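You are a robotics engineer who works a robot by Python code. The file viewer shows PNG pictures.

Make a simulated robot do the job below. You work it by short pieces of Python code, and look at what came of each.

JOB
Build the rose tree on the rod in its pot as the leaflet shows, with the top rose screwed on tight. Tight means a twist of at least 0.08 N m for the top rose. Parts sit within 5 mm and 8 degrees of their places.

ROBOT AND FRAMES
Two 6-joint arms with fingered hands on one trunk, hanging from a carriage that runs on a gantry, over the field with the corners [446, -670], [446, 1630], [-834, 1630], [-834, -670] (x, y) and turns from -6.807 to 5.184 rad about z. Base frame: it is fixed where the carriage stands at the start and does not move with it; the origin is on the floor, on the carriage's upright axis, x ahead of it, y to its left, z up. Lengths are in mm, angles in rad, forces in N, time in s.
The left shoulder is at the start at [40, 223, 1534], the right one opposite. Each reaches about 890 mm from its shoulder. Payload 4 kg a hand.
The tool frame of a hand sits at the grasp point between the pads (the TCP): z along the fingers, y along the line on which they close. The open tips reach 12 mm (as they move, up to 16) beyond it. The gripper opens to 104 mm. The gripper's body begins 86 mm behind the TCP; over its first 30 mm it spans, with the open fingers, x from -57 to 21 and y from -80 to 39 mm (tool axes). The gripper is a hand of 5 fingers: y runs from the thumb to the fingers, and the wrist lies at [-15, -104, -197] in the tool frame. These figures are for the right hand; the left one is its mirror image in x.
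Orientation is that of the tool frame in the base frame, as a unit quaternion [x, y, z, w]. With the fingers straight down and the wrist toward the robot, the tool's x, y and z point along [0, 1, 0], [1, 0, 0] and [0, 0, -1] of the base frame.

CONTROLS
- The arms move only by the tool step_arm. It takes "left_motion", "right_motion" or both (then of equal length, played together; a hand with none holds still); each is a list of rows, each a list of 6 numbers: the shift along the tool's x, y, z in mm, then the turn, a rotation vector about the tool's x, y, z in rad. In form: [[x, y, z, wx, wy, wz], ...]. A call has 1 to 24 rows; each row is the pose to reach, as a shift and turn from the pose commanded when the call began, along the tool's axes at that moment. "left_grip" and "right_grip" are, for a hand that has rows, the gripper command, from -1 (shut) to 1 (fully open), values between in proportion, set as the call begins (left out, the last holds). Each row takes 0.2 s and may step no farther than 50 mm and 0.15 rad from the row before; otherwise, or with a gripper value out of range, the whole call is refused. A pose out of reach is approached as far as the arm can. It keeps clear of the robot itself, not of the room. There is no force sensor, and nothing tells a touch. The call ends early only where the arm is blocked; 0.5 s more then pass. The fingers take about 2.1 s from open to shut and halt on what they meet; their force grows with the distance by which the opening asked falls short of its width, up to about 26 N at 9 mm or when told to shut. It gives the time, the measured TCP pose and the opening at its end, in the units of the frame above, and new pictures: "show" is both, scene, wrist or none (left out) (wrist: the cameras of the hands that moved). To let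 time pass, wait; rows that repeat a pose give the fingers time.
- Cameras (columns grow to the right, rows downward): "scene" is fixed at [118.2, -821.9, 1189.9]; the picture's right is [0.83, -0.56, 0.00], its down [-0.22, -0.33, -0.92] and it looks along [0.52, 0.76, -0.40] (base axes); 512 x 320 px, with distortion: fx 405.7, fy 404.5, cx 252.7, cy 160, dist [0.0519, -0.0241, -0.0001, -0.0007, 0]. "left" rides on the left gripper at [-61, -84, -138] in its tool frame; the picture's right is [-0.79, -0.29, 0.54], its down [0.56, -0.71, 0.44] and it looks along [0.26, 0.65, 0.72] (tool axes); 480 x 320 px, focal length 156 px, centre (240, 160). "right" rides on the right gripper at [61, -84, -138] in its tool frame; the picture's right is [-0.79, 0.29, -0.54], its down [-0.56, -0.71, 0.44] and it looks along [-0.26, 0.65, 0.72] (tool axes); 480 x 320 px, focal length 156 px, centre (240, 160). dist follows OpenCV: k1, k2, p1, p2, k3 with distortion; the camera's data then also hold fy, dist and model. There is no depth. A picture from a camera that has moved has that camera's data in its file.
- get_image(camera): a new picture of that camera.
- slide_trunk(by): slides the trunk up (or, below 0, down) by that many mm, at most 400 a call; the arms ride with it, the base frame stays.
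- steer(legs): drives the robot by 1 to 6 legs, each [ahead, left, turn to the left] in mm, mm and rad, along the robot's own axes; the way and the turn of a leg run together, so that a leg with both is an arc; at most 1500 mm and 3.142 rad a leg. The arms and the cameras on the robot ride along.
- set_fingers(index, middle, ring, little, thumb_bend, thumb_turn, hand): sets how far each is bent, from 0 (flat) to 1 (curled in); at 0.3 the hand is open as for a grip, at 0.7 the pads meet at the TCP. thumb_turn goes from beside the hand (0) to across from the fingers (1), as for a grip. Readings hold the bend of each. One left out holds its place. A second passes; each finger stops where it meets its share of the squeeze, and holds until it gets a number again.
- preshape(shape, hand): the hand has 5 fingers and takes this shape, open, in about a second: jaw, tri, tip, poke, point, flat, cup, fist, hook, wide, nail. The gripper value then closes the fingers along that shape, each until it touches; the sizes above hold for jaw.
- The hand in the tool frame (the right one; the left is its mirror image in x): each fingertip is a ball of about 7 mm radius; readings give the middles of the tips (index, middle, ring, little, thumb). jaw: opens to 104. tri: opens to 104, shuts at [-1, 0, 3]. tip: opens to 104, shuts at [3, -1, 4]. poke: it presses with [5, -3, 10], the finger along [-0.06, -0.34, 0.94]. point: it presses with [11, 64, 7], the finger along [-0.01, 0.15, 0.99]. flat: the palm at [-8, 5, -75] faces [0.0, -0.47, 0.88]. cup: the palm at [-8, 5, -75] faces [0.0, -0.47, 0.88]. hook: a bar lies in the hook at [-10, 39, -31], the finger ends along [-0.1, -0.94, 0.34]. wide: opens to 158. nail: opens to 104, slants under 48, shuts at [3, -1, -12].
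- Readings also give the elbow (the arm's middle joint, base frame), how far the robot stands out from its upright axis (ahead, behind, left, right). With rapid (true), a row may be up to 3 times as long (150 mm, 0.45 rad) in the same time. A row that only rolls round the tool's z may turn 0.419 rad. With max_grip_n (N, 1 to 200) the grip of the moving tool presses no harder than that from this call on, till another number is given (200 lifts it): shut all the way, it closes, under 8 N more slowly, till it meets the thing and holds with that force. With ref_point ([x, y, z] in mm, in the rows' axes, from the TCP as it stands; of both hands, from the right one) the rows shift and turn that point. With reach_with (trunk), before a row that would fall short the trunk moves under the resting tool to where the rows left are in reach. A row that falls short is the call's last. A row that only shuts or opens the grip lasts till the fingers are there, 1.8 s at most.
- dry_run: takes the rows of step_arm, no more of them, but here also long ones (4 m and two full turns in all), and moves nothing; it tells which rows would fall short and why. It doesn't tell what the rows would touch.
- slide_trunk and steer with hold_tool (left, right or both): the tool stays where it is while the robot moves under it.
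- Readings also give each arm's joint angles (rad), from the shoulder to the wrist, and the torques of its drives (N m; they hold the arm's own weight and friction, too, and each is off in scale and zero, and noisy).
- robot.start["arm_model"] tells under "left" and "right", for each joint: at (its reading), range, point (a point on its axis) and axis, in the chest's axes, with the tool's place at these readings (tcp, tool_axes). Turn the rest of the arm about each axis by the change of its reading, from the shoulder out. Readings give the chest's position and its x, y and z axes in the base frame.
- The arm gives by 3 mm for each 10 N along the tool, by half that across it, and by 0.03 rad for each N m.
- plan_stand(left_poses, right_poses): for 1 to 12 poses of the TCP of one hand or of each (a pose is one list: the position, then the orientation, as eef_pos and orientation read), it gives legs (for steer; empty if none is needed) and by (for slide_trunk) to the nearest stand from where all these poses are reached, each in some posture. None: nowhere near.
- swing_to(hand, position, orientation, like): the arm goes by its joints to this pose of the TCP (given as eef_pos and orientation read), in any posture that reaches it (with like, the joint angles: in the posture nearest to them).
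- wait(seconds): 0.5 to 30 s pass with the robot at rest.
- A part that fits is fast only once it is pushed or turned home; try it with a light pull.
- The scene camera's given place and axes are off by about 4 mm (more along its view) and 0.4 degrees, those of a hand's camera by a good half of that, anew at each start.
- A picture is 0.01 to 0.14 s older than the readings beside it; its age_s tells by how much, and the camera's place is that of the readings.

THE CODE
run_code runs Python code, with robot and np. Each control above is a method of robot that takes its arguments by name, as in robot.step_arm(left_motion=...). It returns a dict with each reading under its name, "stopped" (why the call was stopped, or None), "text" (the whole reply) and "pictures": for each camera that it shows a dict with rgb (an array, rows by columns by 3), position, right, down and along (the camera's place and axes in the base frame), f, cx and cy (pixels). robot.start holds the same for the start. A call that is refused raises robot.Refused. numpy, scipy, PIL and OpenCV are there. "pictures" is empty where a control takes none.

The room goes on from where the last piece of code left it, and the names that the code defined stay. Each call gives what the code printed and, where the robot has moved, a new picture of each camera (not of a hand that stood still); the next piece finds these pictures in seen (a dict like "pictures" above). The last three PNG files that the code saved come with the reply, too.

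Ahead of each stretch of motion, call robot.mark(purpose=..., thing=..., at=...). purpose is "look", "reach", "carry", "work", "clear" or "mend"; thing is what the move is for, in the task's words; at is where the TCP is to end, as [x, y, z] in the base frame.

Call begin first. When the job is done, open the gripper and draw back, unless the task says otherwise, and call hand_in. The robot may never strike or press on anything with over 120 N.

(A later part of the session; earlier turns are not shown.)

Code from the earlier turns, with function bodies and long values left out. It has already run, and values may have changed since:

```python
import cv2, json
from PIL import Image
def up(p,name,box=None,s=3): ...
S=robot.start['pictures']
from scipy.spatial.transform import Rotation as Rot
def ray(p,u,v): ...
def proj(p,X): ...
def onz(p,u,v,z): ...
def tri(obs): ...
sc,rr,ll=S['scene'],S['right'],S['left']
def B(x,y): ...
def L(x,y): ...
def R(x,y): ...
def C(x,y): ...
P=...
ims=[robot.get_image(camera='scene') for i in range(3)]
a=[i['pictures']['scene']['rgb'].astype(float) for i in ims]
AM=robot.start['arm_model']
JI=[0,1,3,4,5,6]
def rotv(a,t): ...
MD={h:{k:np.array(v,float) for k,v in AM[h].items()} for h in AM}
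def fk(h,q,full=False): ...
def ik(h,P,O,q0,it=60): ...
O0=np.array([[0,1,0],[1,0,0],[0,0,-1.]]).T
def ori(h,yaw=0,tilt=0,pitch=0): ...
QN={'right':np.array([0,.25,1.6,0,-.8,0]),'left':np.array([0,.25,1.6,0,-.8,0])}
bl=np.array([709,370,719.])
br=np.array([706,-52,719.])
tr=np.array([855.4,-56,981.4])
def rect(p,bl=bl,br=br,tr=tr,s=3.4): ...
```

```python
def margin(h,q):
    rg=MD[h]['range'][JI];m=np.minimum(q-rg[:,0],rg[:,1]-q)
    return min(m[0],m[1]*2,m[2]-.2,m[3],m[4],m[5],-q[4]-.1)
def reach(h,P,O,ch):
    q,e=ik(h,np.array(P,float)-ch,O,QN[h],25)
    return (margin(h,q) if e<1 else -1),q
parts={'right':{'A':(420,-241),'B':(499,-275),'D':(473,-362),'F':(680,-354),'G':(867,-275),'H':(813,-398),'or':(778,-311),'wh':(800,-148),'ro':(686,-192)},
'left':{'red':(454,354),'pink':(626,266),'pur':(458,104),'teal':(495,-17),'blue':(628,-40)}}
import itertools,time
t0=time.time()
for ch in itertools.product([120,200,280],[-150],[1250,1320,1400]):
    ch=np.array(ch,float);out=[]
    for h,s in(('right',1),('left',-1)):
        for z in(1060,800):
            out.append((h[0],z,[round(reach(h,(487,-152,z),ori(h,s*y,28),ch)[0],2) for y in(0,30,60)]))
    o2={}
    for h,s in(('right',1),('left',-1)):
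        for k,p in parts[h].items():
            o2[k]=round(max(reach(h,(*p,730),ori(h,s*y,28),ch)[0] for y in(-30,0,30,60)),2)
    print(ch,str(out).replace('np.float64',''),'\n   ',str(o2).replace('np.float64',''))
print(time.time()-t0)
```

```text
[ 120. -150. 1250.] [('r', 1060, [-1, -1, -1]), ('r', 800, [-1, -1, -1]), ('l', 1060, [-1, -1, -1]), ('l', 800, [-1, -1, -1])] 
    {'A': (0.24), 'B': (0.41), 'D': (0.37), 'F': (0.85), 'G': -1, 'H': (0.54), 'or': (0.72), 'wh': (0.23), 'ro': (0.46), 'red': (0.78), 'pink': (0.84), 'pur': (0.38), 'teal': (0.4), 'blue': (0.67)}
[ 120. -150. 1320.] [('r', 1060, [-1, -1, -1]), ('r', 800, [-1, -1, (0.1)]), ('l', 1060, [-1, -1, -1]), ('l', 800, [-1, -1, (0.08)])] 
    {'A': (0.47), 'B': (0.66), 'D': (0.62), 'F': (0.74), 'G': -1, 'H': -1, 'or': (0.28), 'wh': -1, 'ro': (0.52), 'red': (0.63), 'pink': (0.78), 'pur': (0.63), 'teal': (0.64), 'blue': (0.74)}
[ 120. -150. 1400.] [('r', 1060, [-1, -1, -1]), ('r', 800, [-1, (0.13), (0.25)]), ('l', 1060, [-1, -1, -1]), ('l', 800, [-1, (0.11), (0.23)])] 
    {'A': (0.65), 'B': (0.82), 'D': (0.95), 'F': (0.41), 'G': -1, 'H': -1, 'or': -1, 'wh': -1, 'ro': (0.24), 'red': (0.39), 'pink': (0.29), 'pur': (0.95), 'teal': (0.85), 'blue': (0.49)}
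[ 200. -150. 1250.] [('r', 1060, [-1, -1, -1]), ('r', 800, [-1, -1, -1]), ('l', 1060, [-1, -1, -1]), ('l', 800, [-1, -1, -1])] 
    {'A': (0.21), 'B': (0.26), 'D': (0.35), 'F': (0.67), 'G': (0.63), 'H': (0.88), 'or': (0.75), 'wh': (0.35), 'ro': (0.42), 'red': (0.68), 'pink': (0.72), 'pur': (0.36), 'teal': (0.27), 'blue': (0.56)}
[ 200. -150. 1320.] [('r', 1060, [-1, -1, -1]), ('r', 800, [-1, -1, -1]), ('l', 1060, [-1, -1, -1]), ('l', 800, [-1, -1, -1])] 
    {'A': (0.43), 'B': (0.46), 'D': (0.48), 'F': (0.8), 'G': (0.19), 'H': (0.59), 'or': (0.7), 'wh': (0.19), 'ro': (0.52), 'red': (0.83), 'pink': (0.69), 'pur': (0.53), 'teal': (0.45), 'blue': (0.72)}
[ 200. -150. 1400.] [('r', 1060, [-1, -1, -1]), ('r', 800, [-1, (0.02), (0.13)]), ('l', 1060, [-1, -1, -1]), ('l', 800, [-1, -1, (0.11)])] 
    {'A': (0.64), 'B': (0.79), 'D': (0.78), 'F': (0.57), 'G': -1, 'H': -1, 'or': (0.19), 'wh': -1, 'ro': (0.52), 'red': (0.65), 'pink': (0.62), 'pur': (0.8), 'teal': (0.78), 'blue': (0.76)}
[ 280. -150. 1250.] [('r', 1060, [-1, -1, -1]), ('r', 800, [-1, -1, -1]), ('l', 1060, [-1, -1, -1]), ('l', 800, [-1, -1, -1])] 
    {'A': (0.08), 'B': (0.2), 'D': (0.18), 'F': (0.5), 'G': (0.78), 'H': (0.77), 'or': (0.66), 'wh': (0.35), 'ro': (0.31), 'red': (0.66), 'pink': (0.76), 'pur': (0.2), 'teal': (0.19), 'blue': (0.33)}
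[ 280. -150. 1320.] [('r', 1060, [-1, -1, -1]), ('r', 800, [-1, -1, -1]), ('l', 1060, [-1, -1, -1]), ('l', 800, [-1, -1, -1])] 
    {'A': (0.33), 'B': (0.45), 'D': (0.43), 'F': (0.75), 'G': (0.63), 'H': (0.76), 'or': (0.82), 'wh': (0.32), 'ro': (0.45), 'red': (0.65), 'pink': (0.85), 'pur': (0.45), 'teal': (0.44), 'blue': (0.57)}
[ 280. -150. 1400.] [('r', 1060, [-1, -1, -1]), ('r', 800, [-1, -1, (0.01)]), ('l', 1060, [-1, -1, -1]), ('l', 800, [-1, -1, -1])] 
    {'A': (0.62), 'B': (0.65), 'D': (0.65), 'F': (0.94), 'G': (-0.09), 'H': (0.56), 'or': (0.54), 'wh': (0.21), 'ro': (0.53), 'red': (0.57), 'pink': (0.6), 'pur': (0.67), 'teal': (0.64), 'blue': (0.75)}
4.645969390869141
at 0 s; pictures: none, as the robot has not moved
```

```python
for ch in itertools.product([0,100,200],[-60,0,60],[1380,1460,1540]):
    ch=np.array(ch,float);out=[];h='right';s=1
    for z in(1060,800):
        out.append([float(round(reach(h,(487,-152,z),ori(h,s*y,28),ch)[0],2)) for y in(-20,0,30,60)])
    o2={}
    for k,p in list(parts['right'].items())+[('teal',(495,-17)),('blue',(628,-40)),('pur',(458,104)),('yel',(590,118))]:
        o2[k]=float(round(max(reach(h,(*p,730),ori(h,s*y,28),ch)[0] for y in(-30,0,30,60)),1))
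    print(ch,out,' '.join(k for k,v in o2.items() if v>0))
print(reach('right',(487,-152,1060),ori('right',30,28),np.array([100,0,1460.])))
```

```text
[   0.  -60. 1380.] [[-1.0, -1.0, 0.15, -1.0], [0.15, 0.4, 0.65, 0.56]] A B D teal
[   0.  -60. 1460.] [[-1.0, 0.12, 0.35, 0.1], [0.27, 0.49, 0.63, -1.0]] A D
[   0.  -60. 1540.] [[-1.0, 0.25, 0.56, 0.28], [-1.0, 0.11, -1.0, -1.0]] 
[   0.    0. 1380.] [[0.06, 0.13, 0.22, -1.0], [0.45, 0.7, 0.8, 0.52]] A B D teal
[   0.    0. 1460.] [[0.19, 0.27, 0.39, 0.1], [0.34, 0.57, 0.61, -1.0]] A D
[   0.    0. 1540.] [[0.32, 0.47, 0.57, 0.26], [0.03, 0.12, -1.0, -1.0]] 
[   0.   60. 1380.] [[0.07, 0.12, 0.33, 0.01], [0.63, 0.8, 0.78, 0.5]] A B D teal pur
[   0.   60. 1460.] [[0.22, 0.27, 0.46, 0.12], [0.38, 0.6, 0.5, -1.0]] A B teal
[   0.   60. 1540.] [[0.43, 0.47, 0.6, 0.25], [0.12, -1.0, -1.0, -1.0]] 
[ 100.  -60. 1380.] [[-1.0, -1.0, -0.03, -1.0], [0.0, 0.29, 0.61, 0.43]] A B D F ro teal blue
[ 100.  -60. 1460.] [[-1.0, -1.0, 0.13, -1.0], [0.19, 0.43, 0.67, 0.66]] A B D teal
[ 100.  -60. 1540.] [[-1.0, 0.06, 0.33, 0.18], [-0.05, 0.33, 0.53, -1.0]] 
[ 100.    0. 1380.] [[-1.0, -0.18, -0.05, -1.0], [0.36, 0.51, 0.64, 0.41]] A B D F ro teal blue
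[ 100.    0. 1460.] [[-1.0, -0.02, 0.11, 0.07], [0.34, 0.59, 0.94, 0.62]] A B D teal pur
[ 100.    0. 1540.] [[0.15, 0.19, 0.31, 0.21], [0.09, 0.39, 0.49, -1.0]] 
[ 100.   60. 1380.] [[-1.0, -0.19, -0.02, 0.14], [0.51, 0.52, 0.68, 0.41]] A B D F ro teal blue pur yel
[ 100.   60. 1460.] [[-0.05, -0.02, 0.14, 0.18], [0.37, 0.59, 0.93, 0.59]] A B D teal pur
[ 100.   60. 1540.] [[0.17, 0.2, 0.34, 0.26], [0.15, 0.44, 0.32, -1.0]] 
[ 200.  -60. 1380.] [[-1.0, -1.0, -1.0, -1.0], [-1.0, 0.2, 0.41, 0.39]] A B D F H or wh ro teal blue
[ 200.  -60. 1460.] [[-1.0, -1.0, -0.13, -1.0], [0.12, 0.38, 0.64, 0.6]] A B D F ro teal blue
[ 200.  -60. 1540.] [[-1.0, -1.0, 0.08, 0.13], [0.01, 0.34, 0.71, 0.64]] A D
[ 200.    0. 1380.] [[-1.0, -1.0, -1.0, -0.16], [0.29, 0.33, 0.4, 0.41]] A B D F or wh ro teal blue
[ 200.    0. 1460.] [[-1.0, -1.0, -0.16, 0.01], [0.28, 0.54, 0.73, 0.58]] A B D F ro teal blue
[ 200.    0. 1540.] [[-1.0, -0.01, 0.07, 0.23], [0.08, 0.38, 0.79, 0.61]] A
[ 200.   60. 1380.] [[-1.0, -1.0, -1.0, -0.1], [0.35, 0.34, 0.43, 0.46]] A B D F or wh ro teal blue yel
[ 200.   60. 1460.] [[-1.0, -1.0, -0.12, 0.05], [0.29, 0.52, 0.76, 0.57]] A B D teal blue pur yel
[ 200.   60. 1540.] [[0.0, 0.01, 0.1, 0.26], [0.12, 0.41, 0.83, 0.5]] teal
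(np.float64(0.1075348339316668), array([-0.06,  0.13,  2.21,  0.79, -1.62, -0.06]))
at 0 s; pictures: none, as the robot has not moved
```

```python
CAMN={'right':(np.array([61,-84,-138.]),np.array([[-0.79,0.29,-0.54],[-0.56,-0.71,0.44],[-0.26,0.65,0.72]]))}
def pose(r,h): return np.array(r[h+'_eef_pos'],float),Rot.from_quat(r[h+'_orientation']).as_matrix()
for h in('right','left'):
    p=S[h];Pp,Oo=pose(robot.start,h)
    print(h,Oo.T@(p['position']-Pp),np.array([p['right'],p['down'],p['along']])@Oo)
CAM={}
Mr=np.array([rr['right'],rr['down'],rr['along']])@O0;Ml=np.array([ll['right'],ll['down'],ll['along']])@O0
CAM['right']=(np.array([61,-84,-138.]),Mr);CAM['left']=(np.array([-61,-84,-138.]),Ml)
def vcam(h,P,O):
    t,M=CAM[h];A=M@O.T
    return dict(position=P+O@t,right=A[0],down=A[1],along=A[2],f=155.8,cx=240.,cy=160.)
maskL=np.zeros((320,480),np.uint8);cv2.fillPoly(maskL,[np.array([[0,135],[60,150],[185,112],[215,120],[250,150],[255,200],[282,245],[280,272],[215,245],[175,215],[110,285],[95,320],[0,320]])],1)
uu,vv=np.meshgrid(np.linspace(0.03,.97,8),np.linspace(0.03,.97,6));LP=bl+uu.reshape(-1,1)*(br-bl)+vv.reshape(-1,1)*(tr-br)
eu=(br-bl)/np.linalg.norm(br-bl);ev=(tr-br)/np.linalg.norm(tr-br);nn=np.cross(eu,ev);print(nn)
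HP=np.array([[x,y,z] for x in(-24,61) for y,z in((-68,11),(74,11),(74,-60))]+[[-61,-84,-138],[15,-104,-197]],float)
rng=np.random.default_rng(0);best=[]
for i in range(60000):
    Pp=np.array([rng.uniform(550,760),rng.uniform(100,480),rng.uniform(800,1100)]);a=(rng.uniform(-40,60),rng.uniform(-30,60),rng.uniform(-70,20))
    O=ori('left',*a);W=Pp+HP@O.T
    if ((W-bl)@nn).min()<40 or W[:,2].min()<800: continue
    c=vcam('left',Pp,O)
    if ((LP-c['position'])@c['along']).min()<30: continue
    uv=proj(c,LP);ok=(uv[:,0]>2)&(uv[:,0]<478)&(uv[:,1]>2)&(uv[:,1]<318)
    if ok.sum()<40: continue
    ok[ok]&=maskL[uv[ok,1].astype(int),uv[ok,0].astype(int)]==0
    res=np.minimum(np.linalg.norm(proj(c,LP+eu)-uv,axis=1),np.linalg.norm(proj(c,LP+ev)-uv,axis=1))
    best.append(((res*ok).mean()*ok.mean()**2,ok.sum(),Pp,a))
best.sort(key=lambda b:-b[0])
for b in best[:14]:
    print(round(b[0],2),b[1],b[2].round(),np.round(b[3]),[round(float(reach('left',b[2],ori('left',*b[3]),np.array([0,0,z]))[0]),2) for z in(1533,1400)])
```

```text
right [  58.9  -84.3 -138.3] [[-0.79  0.29 -0.54]
 [-0.56 -0.71  0.44]
 [-0.26  0.65  0.72]]
left [ -60.9  -84.  -137.2] [[-0.79 -0.29  0.54]
 [ 0.56 -0.71  0.44]
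 [ 0.26  0.65  0.72]]
[-0.87  0.01  0.49]
0.5 48 [674. 436. 931.] [ -2.  21. -11.] [-1.0, 0.47]
0.5 48 [ 755.  364. 1047.] [-37. -27. -21.] [-1.0, 0.78]
0.48 48 [656. 380. 947.] [ 5. 22. -2.] [-1.0, 0.85]
0.48 48 [647. 441. 863.] [ -3.  27. -14.] [-1.0, -1.0]
0.48 47 [ 759.  276. 1081.] [-40. -25. -11.] [0.47, 0.9]
0.48 47 [646. 401. 876.] [-14.   3. -35.] [-1.0, 0.4]
0.47 48 [ 757.  365. 1068.] [-40. -26. -18.] [-1.0, 0.81]
0.47 48 [644. 436. 880.] [ -7.  23. -15.] [-1.0, -1.0]
0.47 48 [ 742.  386. 1098.] [-27. -13. -12.] [0.4, 0.84]
0.46 48 [706. 451. 975.] [-19.   5. -18.] [-1.0, 0.29]
0.46 47 [ 755.  248. 1089.] [-39. -27.  -1.] [0.44, 0.69]
0.46 47 [ 753.  328. 1099.] [-27. -14. -14.] [0.51, 0.89]
0.46 48 [619. 431. 857.] [ 8. 34.  0.] [-1.0, -1.0]
0.46 47 [565. 337. 904.] [ 13.  22. -16.] [0.18, 0.54]
at 0 s; pictures: none, as the robot has not moved
```

```python
from scipy.spatial.transform import Slerp
LAST=dict(robot.start); LOG=[]; PICS=[]
CMD={h:pose(robot.start,h) for h in('left','right')}
CMD['left']=(CMD['left'][0],O0.copy());CMD['right']=(CMD['right'][0],O0.copy())
def keep(r):
    global LAST
    if 'right_eef_pos' in r: LAST=r;LOG.append({k:v for k,v in r.items() if k not in('pictures','text')})
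    if r.get('stopped'): print('STOPPED',r['stopped'])
    return r
def qnow(h): return np.array(LAST[h+'_joint angles'])[JI]
def chest(): return np.array(LAST['chest position'],float)
def path(h,wps,step=45,astep=.135,blend=25,ease=True):
    pts=[CMD[h]]+[(np.array(w[0],float),w[1]) for w in wps]
    Ps=np.array([p[0] for p in pts]);Rs=Rot.from_matrix([p[1] for p in pts])
    steps=[step]*len(wps)
    for i,w in enumerate(wps):
        if len(w)>2: steps[i]=w[2]
    d=[max(np.linalg.norm(Ps[i+1]-Ps[i])/steps[i],(Rs[i].inv()*Rs[i+1]).magnitude()/astep,1e-3) for i in range(len(wps))]
    T=np.r_[0,np.cumsum(d)];n=max(1,int(np.ceil(T[-1]-1e-6)));ts=np.linspace(0,T[-1],n+1)[1:]
    sl=Slerp(T,Rs)
    return [(np.array([np.interp(t,T,Ps[:,k]) for k in range(3)]),sl(min(t,T[-1])).as_matrix()) for t in ts]
def torows(h,ps):
    P,O=CMD[h];return [[*map(float,O.T@(p-P)),*map(float,Rot.from_matrix(O.T@o).as_rotvec())] for p,o in ps]
def check(h,ps,ch=None,q=None):
    ch=chest() if ch is None else np.array(ch,float);q=qnow(h) if q is None else q;m=9;dq=0
    for p,o in ps:
        q2,e=ik(h,p-ch,o,q);m=min(m,margin(h,q2) if e<1 else -1);dq=max(dq,np.abs(q2-q).max());q=q2
    return round(float(m),2),round(float(dq),2),q
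def play(h,ps,grip=None,show=None,**kw):
    for i in range(0,len(ps),24):
        seg=ps[i:i+24];a={h+'_motion':torows(h,seg)}
        if grip is not None and i==0: a[h+'_grip']=grip
        if show and i+24>=len(ps): a['show']=show
        r=keep(robot.step_arm(**a,**kw));CMD[h]=seg[-1]
        Pm,Om=pose(r,h);e=Pm-CMD[h][0];ea=Rot.from_matrix(Om@CMD[h][1].T).as_rotvec()
        print(h,'t',r['time'],'at',Pm,'err',e,(ea*1000).round(),'w',r[h+'_gripper_width'])
        if r['stopped'] or np.linalg.norm(e)>6:
            print(r['text']);CMD[h]=(Pm,Om);raise RuntimeError('short')
    return r
def go(h,wps,grip=None,show=None,step=45,**kw):
    return play(h,path(h,wps,step),grip,show,**kw)
def snap(*cams):
    out=[]
    for c in cams:
        p=robot.get_image(camera=c)['pictures'][c];p['cam']=c;p['rd']=LOG[-1] if LOG else None;PICS.append(p);out.append(p)
    return out if len(out)>1 else out[0]
ps=path('left',[((625,60,1030),O0)]);m=check('left',ps);print(m)
Ol=ori('left',5,22,-2);ch=chest()
q1,e=ik('left',np.array([650,380,1075.])-ch,Ol,QN['left']);print(q1,e)
for t in np.linspace(0,1,7):
    P_,O_=fk('left',m[2]+t*(q1-m[2]));print((P_+ch).round(),O_[:,2])
print(robot.dry_run(left_motion=torows('left',ps))['text'])
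```

```text
(-1.0, 5.33, array([ 2.97, -0.4 ,  0.03,  1.06,  1.71,  3.  ]))
[ 0.55  0.35  1.1   0.71 -1.01 -0.03] 0.007630385301358199
[ 100.  199. 2158.] [-0.46  0.81 -0.36]
[ 302.  248. 2201.] [-0.72  0.65  0.23]
[ 532.  276. 2150.] [-0.49  0.27  0.83]
[ 745.  287. 1980.] [ 0.14 -0.21  0.97]
[ 870.  296. 1694.] [ 0.68 -0.59  0.44]
[ 841.  323. 1356.] [ 0.64 -0.65 -0.4 ]
[ 650.  380. 1075.] [ 0.07 -0.37 -0.93]
left hand would fall short: row 1, 2, 3, 4 (row 1: joint 2, 3 at its end (1 is at the shoulder); short by 33.0 mm and 0.0 rad; the last pose is in reach with the trunk moved by -700.0 mm; with reach_with the robot looks for a place from which the rows are in reach)
left fingertips at the last pose, as now bent (base frame): [[683.0, 49.0, 1027.0], [684.0, 70.0, 1026.0], [684.0, 91.0, 1030.0], [680.0, 115.0, 1048.0], [566.0, 60.0, 1028.0]]
at 0 s; pictures: scene
```

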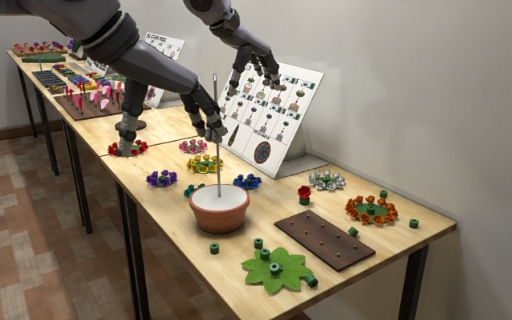

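```python
q0=qnow('left')
for t in np.linspace(0,1,11):
    P_,O_=fk('left',q0+t*(q1-q0));print((P_+ch).round(),O_[:,2],'cam',(P_+ch+O_@CAM['left'][0]).round())
for tg in [(600,20,1000),(580,60,1020),(600,100,1000),(560,0,1000)]:
    ps=path('left',[(tg,O0)]);print(tg,check('left',ps),robot.dry_run(left_motion=torows('left',ps))['text'][:200])
```

```text
[617. -84. 981.] [ 0. -0. -1.] cam [ 533. -145. 1119.]
[679. -38. 994.] [ 0.21 -0.08 -0.97] cam [ 573.  -96. 1117.]
[ 726.    8. 1013.] [ 0.39 -0.16 -0.91] cam [ 600.  -44. 1120.]
[ 756.   52. 1035.] [ 0.52 -0.24 -0.82] cam [ 615.   11. 1126.]
[ 771.   93. 1054.] [ 0.57 -0.32 -0.75] cam [ 620.   66. 1133.]
[ 771.  133. 1067.] [ 0.57 -0.41 -0.71] cam [ 616.  122. 1142.]
[ 761.  173. 1073.] [ 0.52 -0.47 -0.72] cam [ 607.  177. 1152.]
[ 741.  217. 1073.] [ 0.42 -0.5  -0.76] cam [ 596.  230. 1165.]
[ 715.  266. 1071.] [ 0.31 -0.49 -0.82] cam [ 584.  280. 1182.]
[ 684.  320. 1070.] [ 0.18 -0.44 -0.88] cam [ 572.  326. 1201.]
[ 650.  380. 1075.] [ 0.07 -0.37 -0.93] cam [ 562.  366. 1223.]
(600, 20, 1000) (-1.0, 5.33, array([ 2.97, -0.4 ,  0.03,  0.71,  0.79,  3.  ])) left hand would fall short: row 1, 2, 3 (row 1: joint 2, 3 at its end (1 is at the shoulder); short by 32.0 mm and 0.0 rad; the last pose is in reach with the trunk moved by 50.0 mm; with reach_with t
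(580, 60, 1020) (-1.0, 5.33, array([ 2.97, -0.4 ,  0.03,  0.95,  1.58,  3.  ])) left hand would fall short: row 1, 2, 3, 4 (row 1: joint 2, 3 at its end (1 is at the shoulder); short by 36.0 mm and 0.0 rad; no clear posture reaches the last pose from here; it does with the tool t
(600, 100, 1000) (-1.0, 5.33, array([ 2.97, -0.4 ,  0.03,  1.68,  2.01,  3.  ])) left hand would fall short: row 1, 2, 3, 4, 5 (row 1: joint 2, 3 at its end (1 is at the shoulder); short by 33.0 mm and 0.0 rad; no clear posture reaches the last pose from here; it does with the too
(560, 0, 1000) (-1.0, 5.33, array([ 2.97, -0.4 ,  0.03,  0.71,  0.79,  3.  ])) left hand would fall short: row 1, 2, 3 (row 1: joint 2, 3 at its end (1 is at the shoulder); short by 32.0 mm and 0.0 rad; no clear posture reaches the last pose from here; it does with the tool turn
at 0 s; pictures: scene
```

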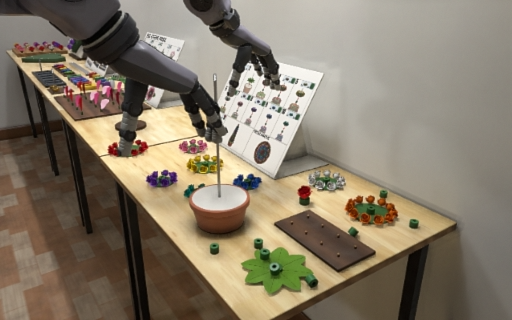

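```python
def q7(q): return [float(q[0]),float(q[1]),0.,*map(float,q[2:])]
def swing(h,P,O,q):
    r=keep(robot.swing_to(hand=h,position=[float(x) for x in P],orientation=[float(x) for x in Rot.from_matrix(O).as_quat()],like=q7(q)));CMD[h]=(np.array(P,float),O);print(r[h+'_eef_pos'],r[h+'_joint angles'],r['time']);return r
def trunk(by):
    r=keep(robot.slide_trunk(by=by))
    for h in CMD: CMD[h]=(CMD[h][0]+[0,0,by],CMD[h][1])
    print(r['chest position'],r['right_eef_pos'],r['left_eef_pos'],r['time']);return r
for k in S: 
    S[k]['cam']=k;S[k]['rd']=None;PICS.append(S[k])
robot.mark(purpose='look',thing='leaflet',at=[650,380,950])
swing('left',(650,380,1075),Ol,q1)
s1,l1=snap('scene','left')
trunk(-125)
s2,l2,r2=snap('scene','left','right')
Image.fromarray(rect(l2)).save('a.png');Image.fromarray(rect(s2)).save('b.png');up(r2,'c.png',s=3)
```

```text
[649.3, 379.8, 1074.1] [0.543, 0.353, 0.0, 1.1, 0.709, -1.002, -0.038] 3.0
[-0.7, 0.1, 1409.5] [312.4, -323.3, 869.9] [650.6, 379.2, 950.3] 5.1
at 5 s; pictures: scene, right, left, a.png, b.png, c.png
```

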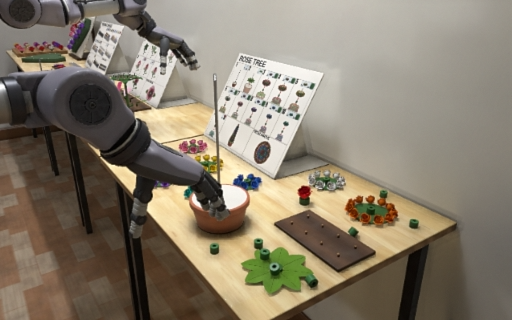

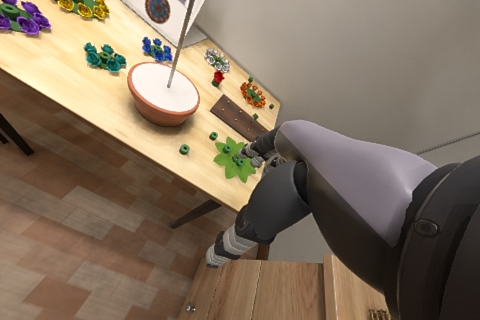

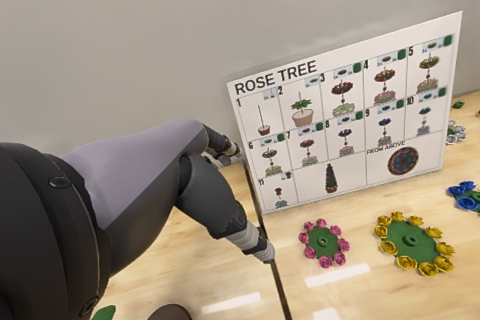

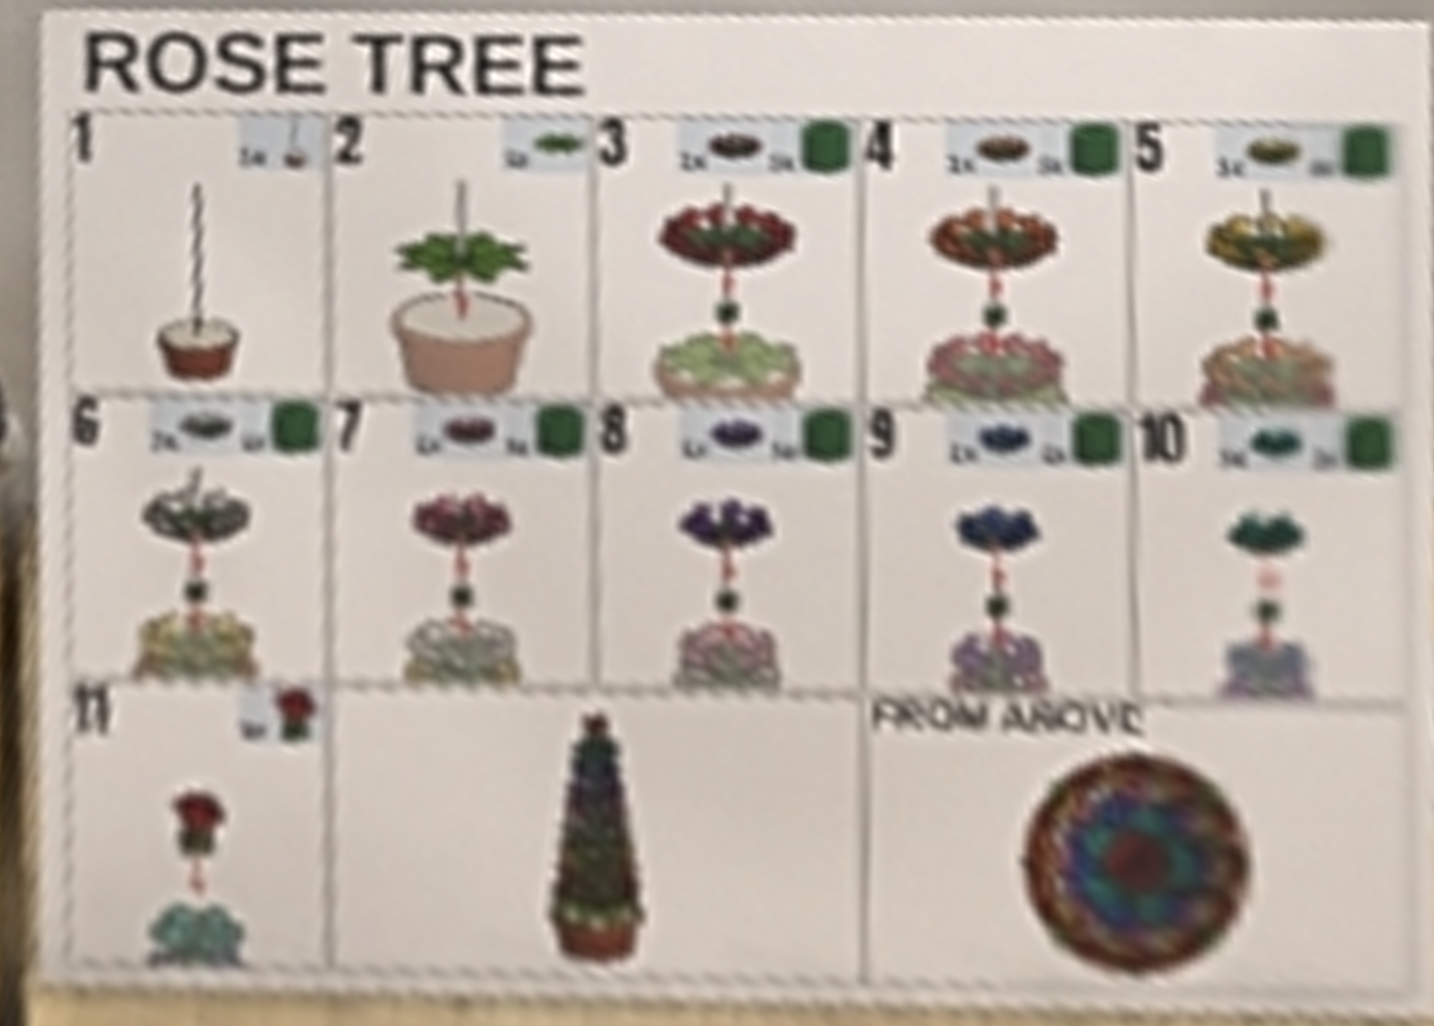

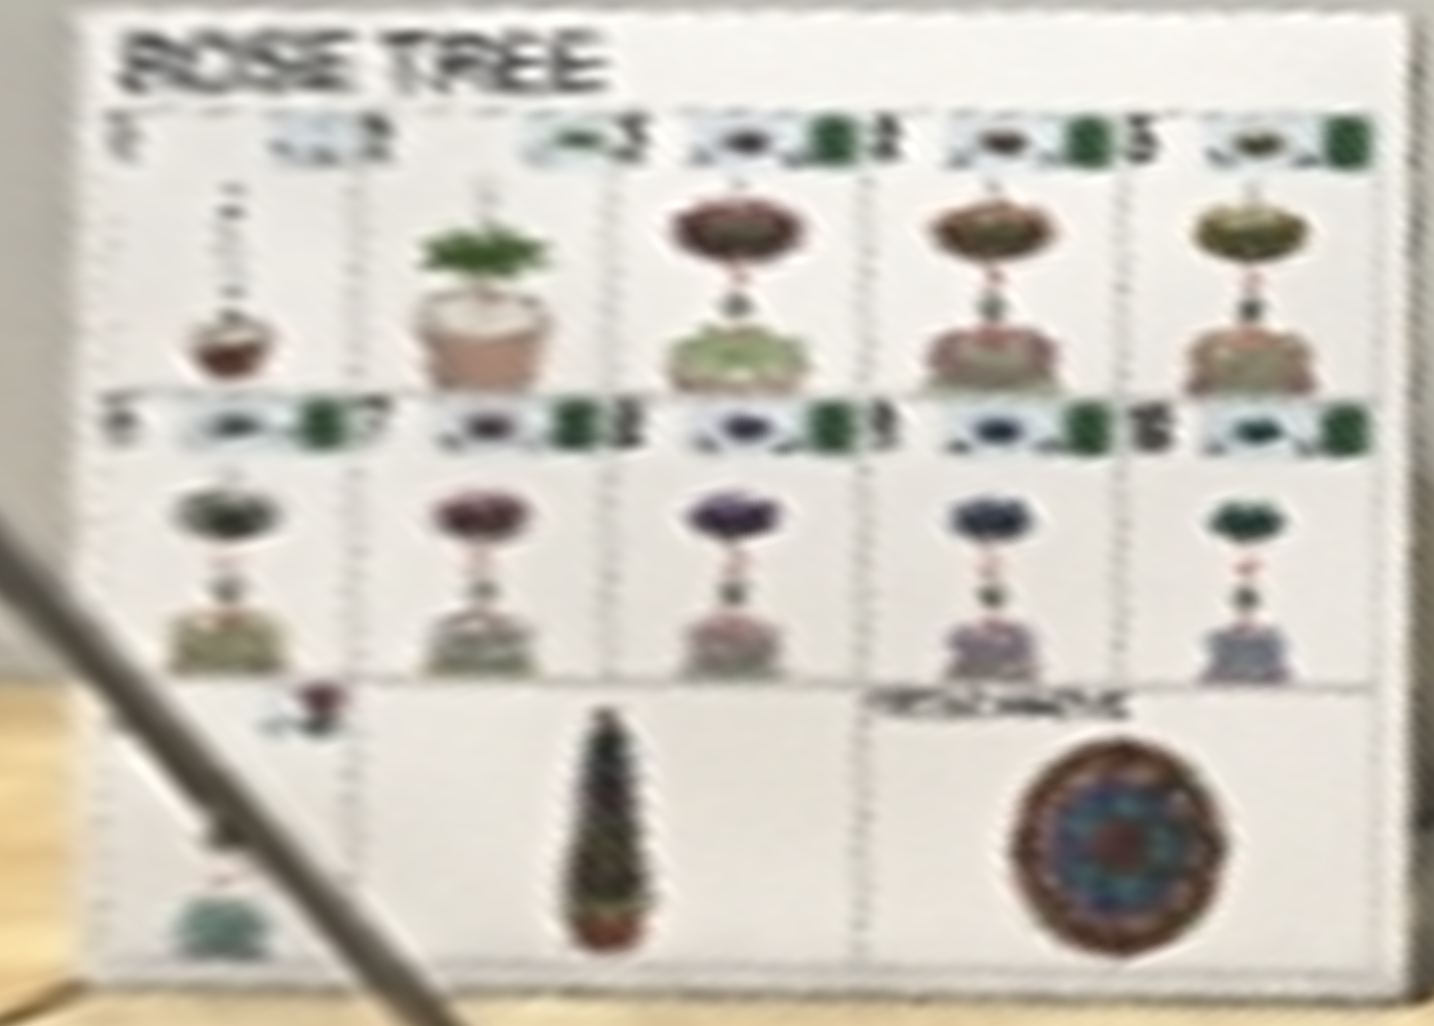

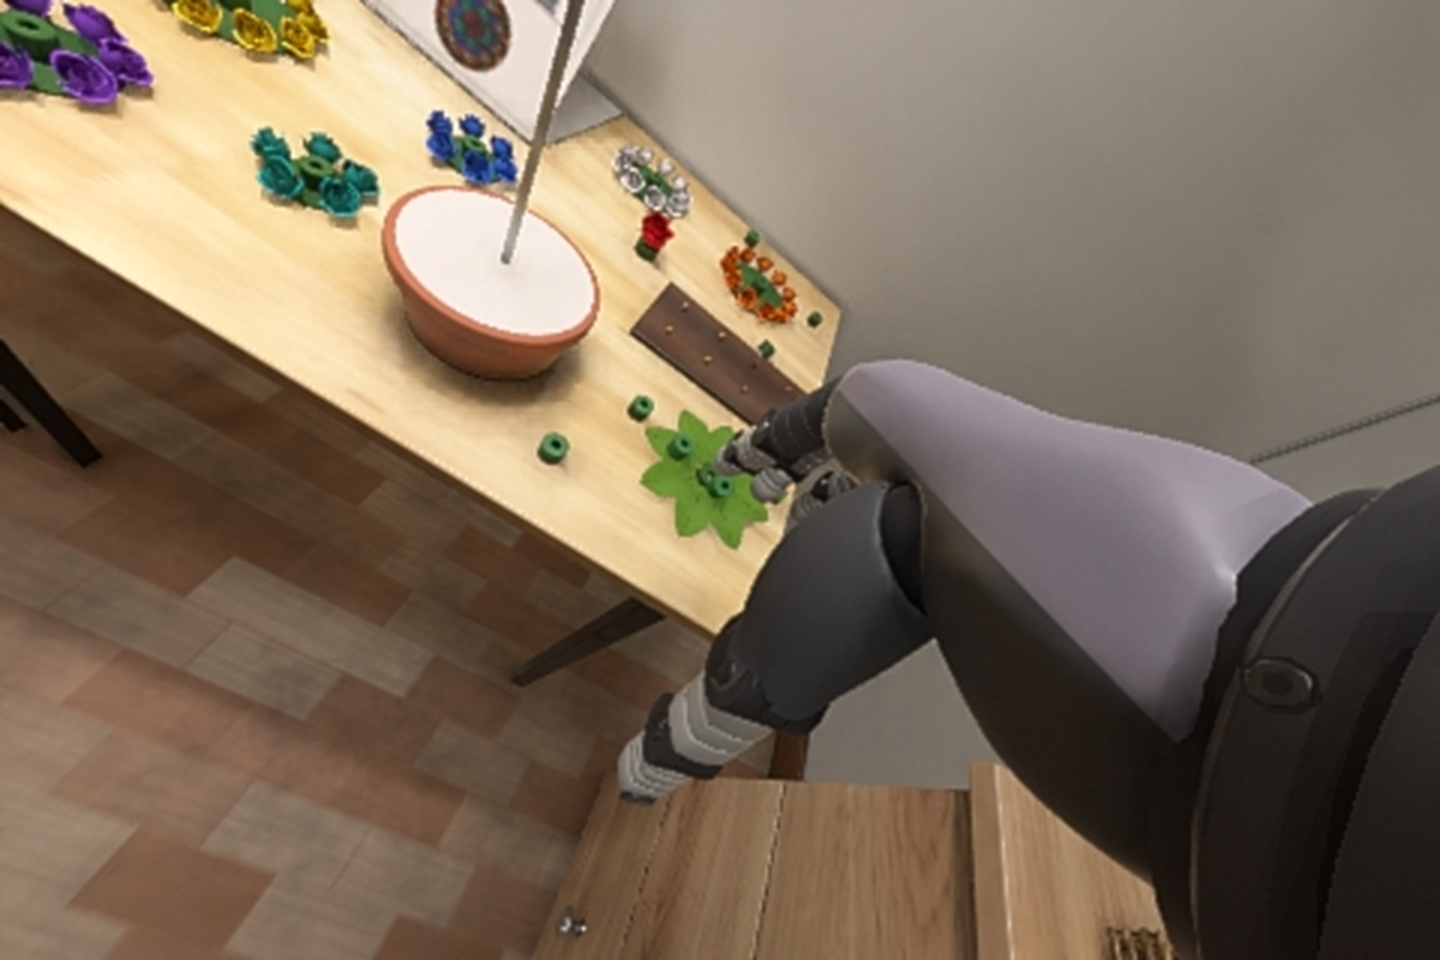

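```python
Od=ori('right',-20,28)
ps=path('right',[((465,-357,800),Od)]);print(check('right',ps),check('right',ps+[(np.array([473,-362,730.]),Od)]))
robot.mark(purpose='reach',thing='spacer on the leaves',at=[473,-362,732])
r=keep(robot.preshape(shape='tip',hand='right'));print(r['right_fingertips'],r['right_bend'],r['right_gripper_width'])
r=play('right',ps,grip=-0.3);print(r['right_fingertips'],r['right_bend'],r['right_gripper_width'])
s3,r3=snap('scene','right');up(r3,'a.png',(100,100,340,300),s=5);up(s3,'b.png',(150,130,350,310),s=6)
Pp,Oo=pose(r,'right');print(Oo.T@(r3['position']-Pp))
```

```text
(0.35, 0.16, array([-0.08,  0.34,  1.42,  0.67, -0.6 ,  0.26])) (0.35, 0.39, array([ 0.09,  0.3 ,  1.03,  0.94, -0.47, -0.11]))
[[10.8, 57.2, 3.3], [-9.7, -2.7, -42.1], [-26.1, -8.2, -50.0], [-41.6, -9.8, -56.7], [-0.3, -58.6, 1.8]] [0.32, 0.9, 0.92, 0.93, 0.3, 0.98] 99.1
right t 7.5 at [ 465.3 -358.3  802.7] err [ 0.3 -1.3  2.7] [-0. -0.  3.] w 39.8
[[8.4, 22.7, 4.0], [-10.2, -3.0, -47.4], [-26.1, -7.3, -54.7], [-41.8, -10.0, -62.1], [0.2, -28.3, 2.5]] [0.58, 0.93, 0.95, 0.96, 0.52, 1.0] 39.8
[  59.55  -83.28 -137.9 ]
at 8 s; pictures: scene, right, a.png, b.png
```

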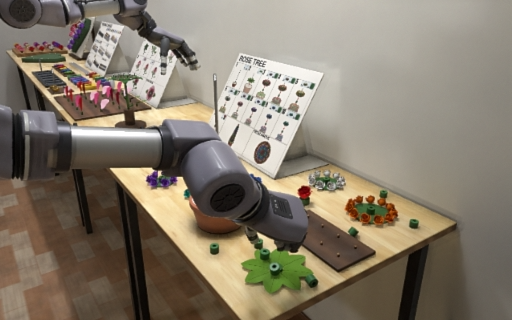

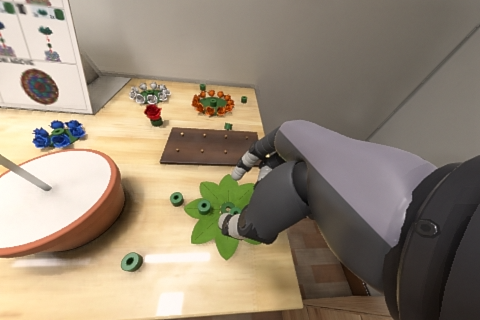

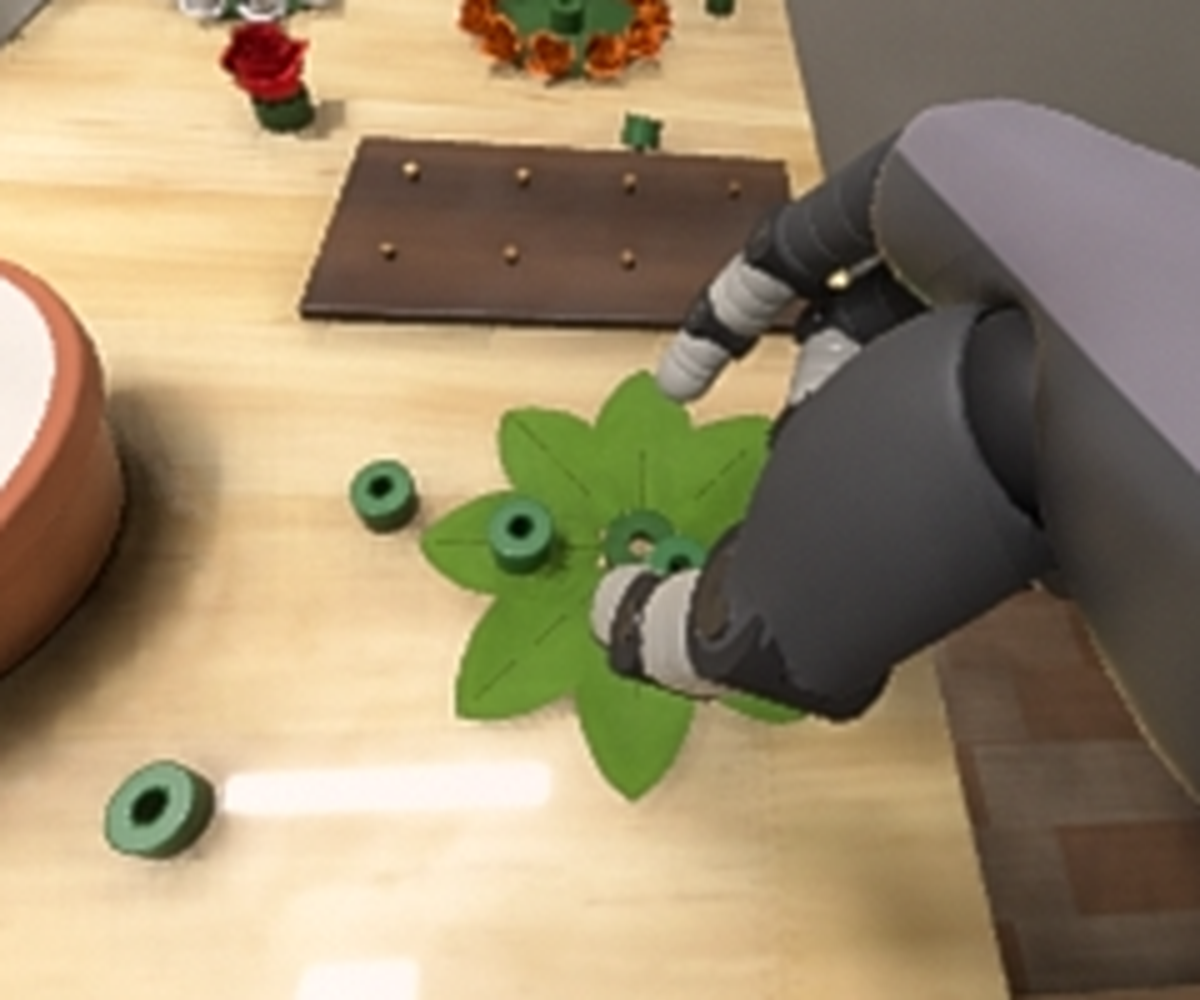

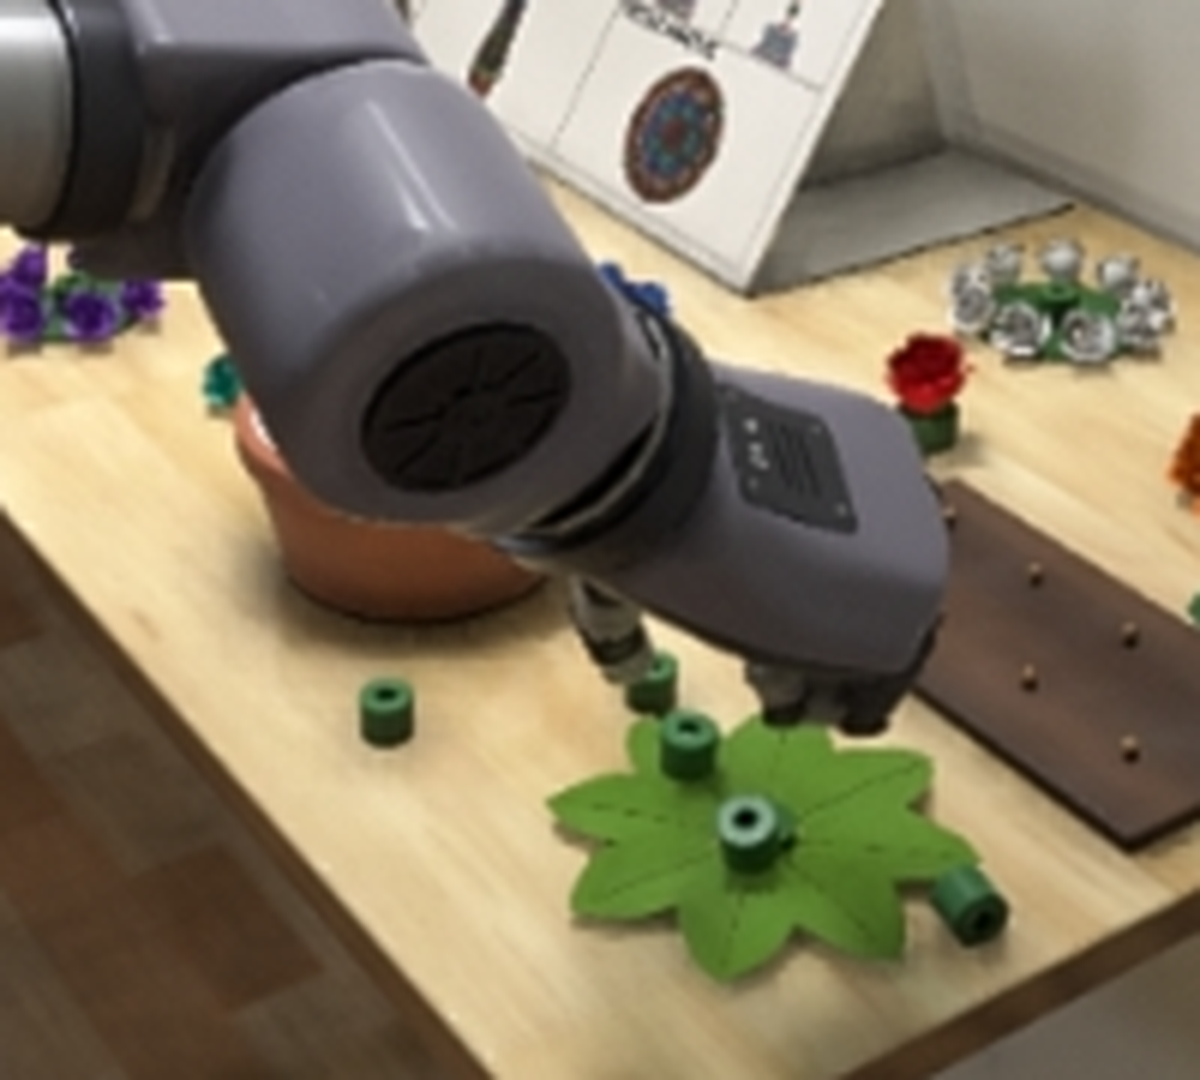

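```python
from scipy.optimize import least_squares
from PIL import ImageDraw
IM={'sc':s2,'rr':rr,'ll':ll,'l1':l1,'l2':l2,'r2':r2,'r3':r3}
def blob(p,uv,kind='dark',rad=2.0,sr=2.5):
    g=p['rgb'].astype(np.float32);g=g[...,1] if kind=='dark' else -g[...,0]
    s=6;W=8;u0,v0=int(round(uv[0])),int(round(uv[1]))
    if u0<W or v0<W or u0>=g.shape[1]-W-1 or v0>=g.shape[0]-W-1: return None
    pt=cv2.resize(g[v0-W:v0+W+1,u0-W:u0+W+1],None,fx=s,fy=s,interpolation=cv2.INTER_CUBIC)
    d=cv2.GaussianBlur(pt,(0,0),rad*s*.55)-cv2.GaussianBlur(pt,(0,0),rad*s*.8)
    yy,xx=np.mgrid[:pt.shape[0],:pt.shape[1]];U=(xx+.5)/s-.5+u0-W;V=(yy+.5)/s-.5+v0-W
    d[(U-uv[0])**2+(V-uv[1])**2>sr**2]=1e9;i=np.unravel_index(d.argmin(),d.shape)
    return np.array([U[i],V[i]])
def patch(p,uv,w=10,size=150,marks=(),curves=(),label=''):
    s=size/(2*w);M=np.array([[s,0,size/2-.5-s*uv[0]],[0,s,size/2-.5-s*uv[1]]])
    im=Image.fromarray(cv2.warpAffine(p['rgb'],M,(size,size),flags=cv2.INTER_CUBIC));d=ImageDraw.Draw(im)
    f=lambda q:(M@[q[0],q[1],1]).tolist()
    for q,c in marks:
        x,y=f(q);d.line([x-4,y,x+4,y],fill=c);d.line([x,y-4,x,y+4],fill=c)
    for cu,c in curves: d.line([tuple(f(q)) for q in cu],fill=c)
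    d.text((2,1),label,fill='yellow');return im
def montage(ims,name,cols=10):
    w,h=ims[0].size;cols=min(cols,len(ims));M=Image.new('RGB',(w*cols,h*((len(ims)-1)//cols+1)))
    for i,m in enumerate(ims): M.paste(m,(w*(i%cols),h*(i//cols)))
    M.save(name)
PT={k:tri(v)[0] for k,v in P.items() if 'side' not in k and k!='rose'}
def R3(x,y): return (r3,100+x/5-.5,100+y/5-.5)
pegs=[(B(560,342),R3(388,247)),(B(639,395),R3(511,252)),(B(723,454),R3(628,257)),(B(650,306),R3(411,169)),(B(728,357),R3(523,174)),(B(815,413),R3(629,180)),(B(909,475),R3(734,187))]
for i,o in enumerate(pegs): PT['peg%d'%i]=tri(o)[0];print(tri(o))
PT['leaf']=tri([R(1078,881),R3(640,537)])[0];print(PT['leaf'])
OBS={};ims=[]
for k,X in PT.items():
    if k=='rodbase': continue
    for n,p in IM.items():
        z=(X-p['position'])@p['along']
        if z<30: continue
        uv=proj(p,X)[0];rad=np.clip(p['f']/z*(2.5 if 'peg' in k else 3.5),1.0,4)
        b=blob(p,uv,'bright' if 'peg' in k else 'dark',rad,2.5)
        if b is None: continue
        OBS[(k,n)]=b;ims.append(patch(p,uv,9,130,[(b,'red')],label=k+' '+n))
montage(ims,'a.png',12);print(len(ims))
```

```text
(array([ 601.2, -254.8,  727. ]), [1.5, 1.5])
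(array([ 600.2, -301.6,  728.4]), [1.8, 1.8])
(array([ 599.4, -347.2,  728.9]), [1.8, 1.8])
(array([ 647.2, -254.7,  727.4]), [1.5, 1.5])
(array([ 645. , -301.7,  729.4]), [1.3, 1.3])
(array([ 645.2, -346.9,  729. ]), [1.5, 1.5])
(array([ 644. , -393. ,  729.4]), [1.7, 1.7])
[ 481.6 -352.4  727.1]
102
at 8 s; pictures: a.png
```

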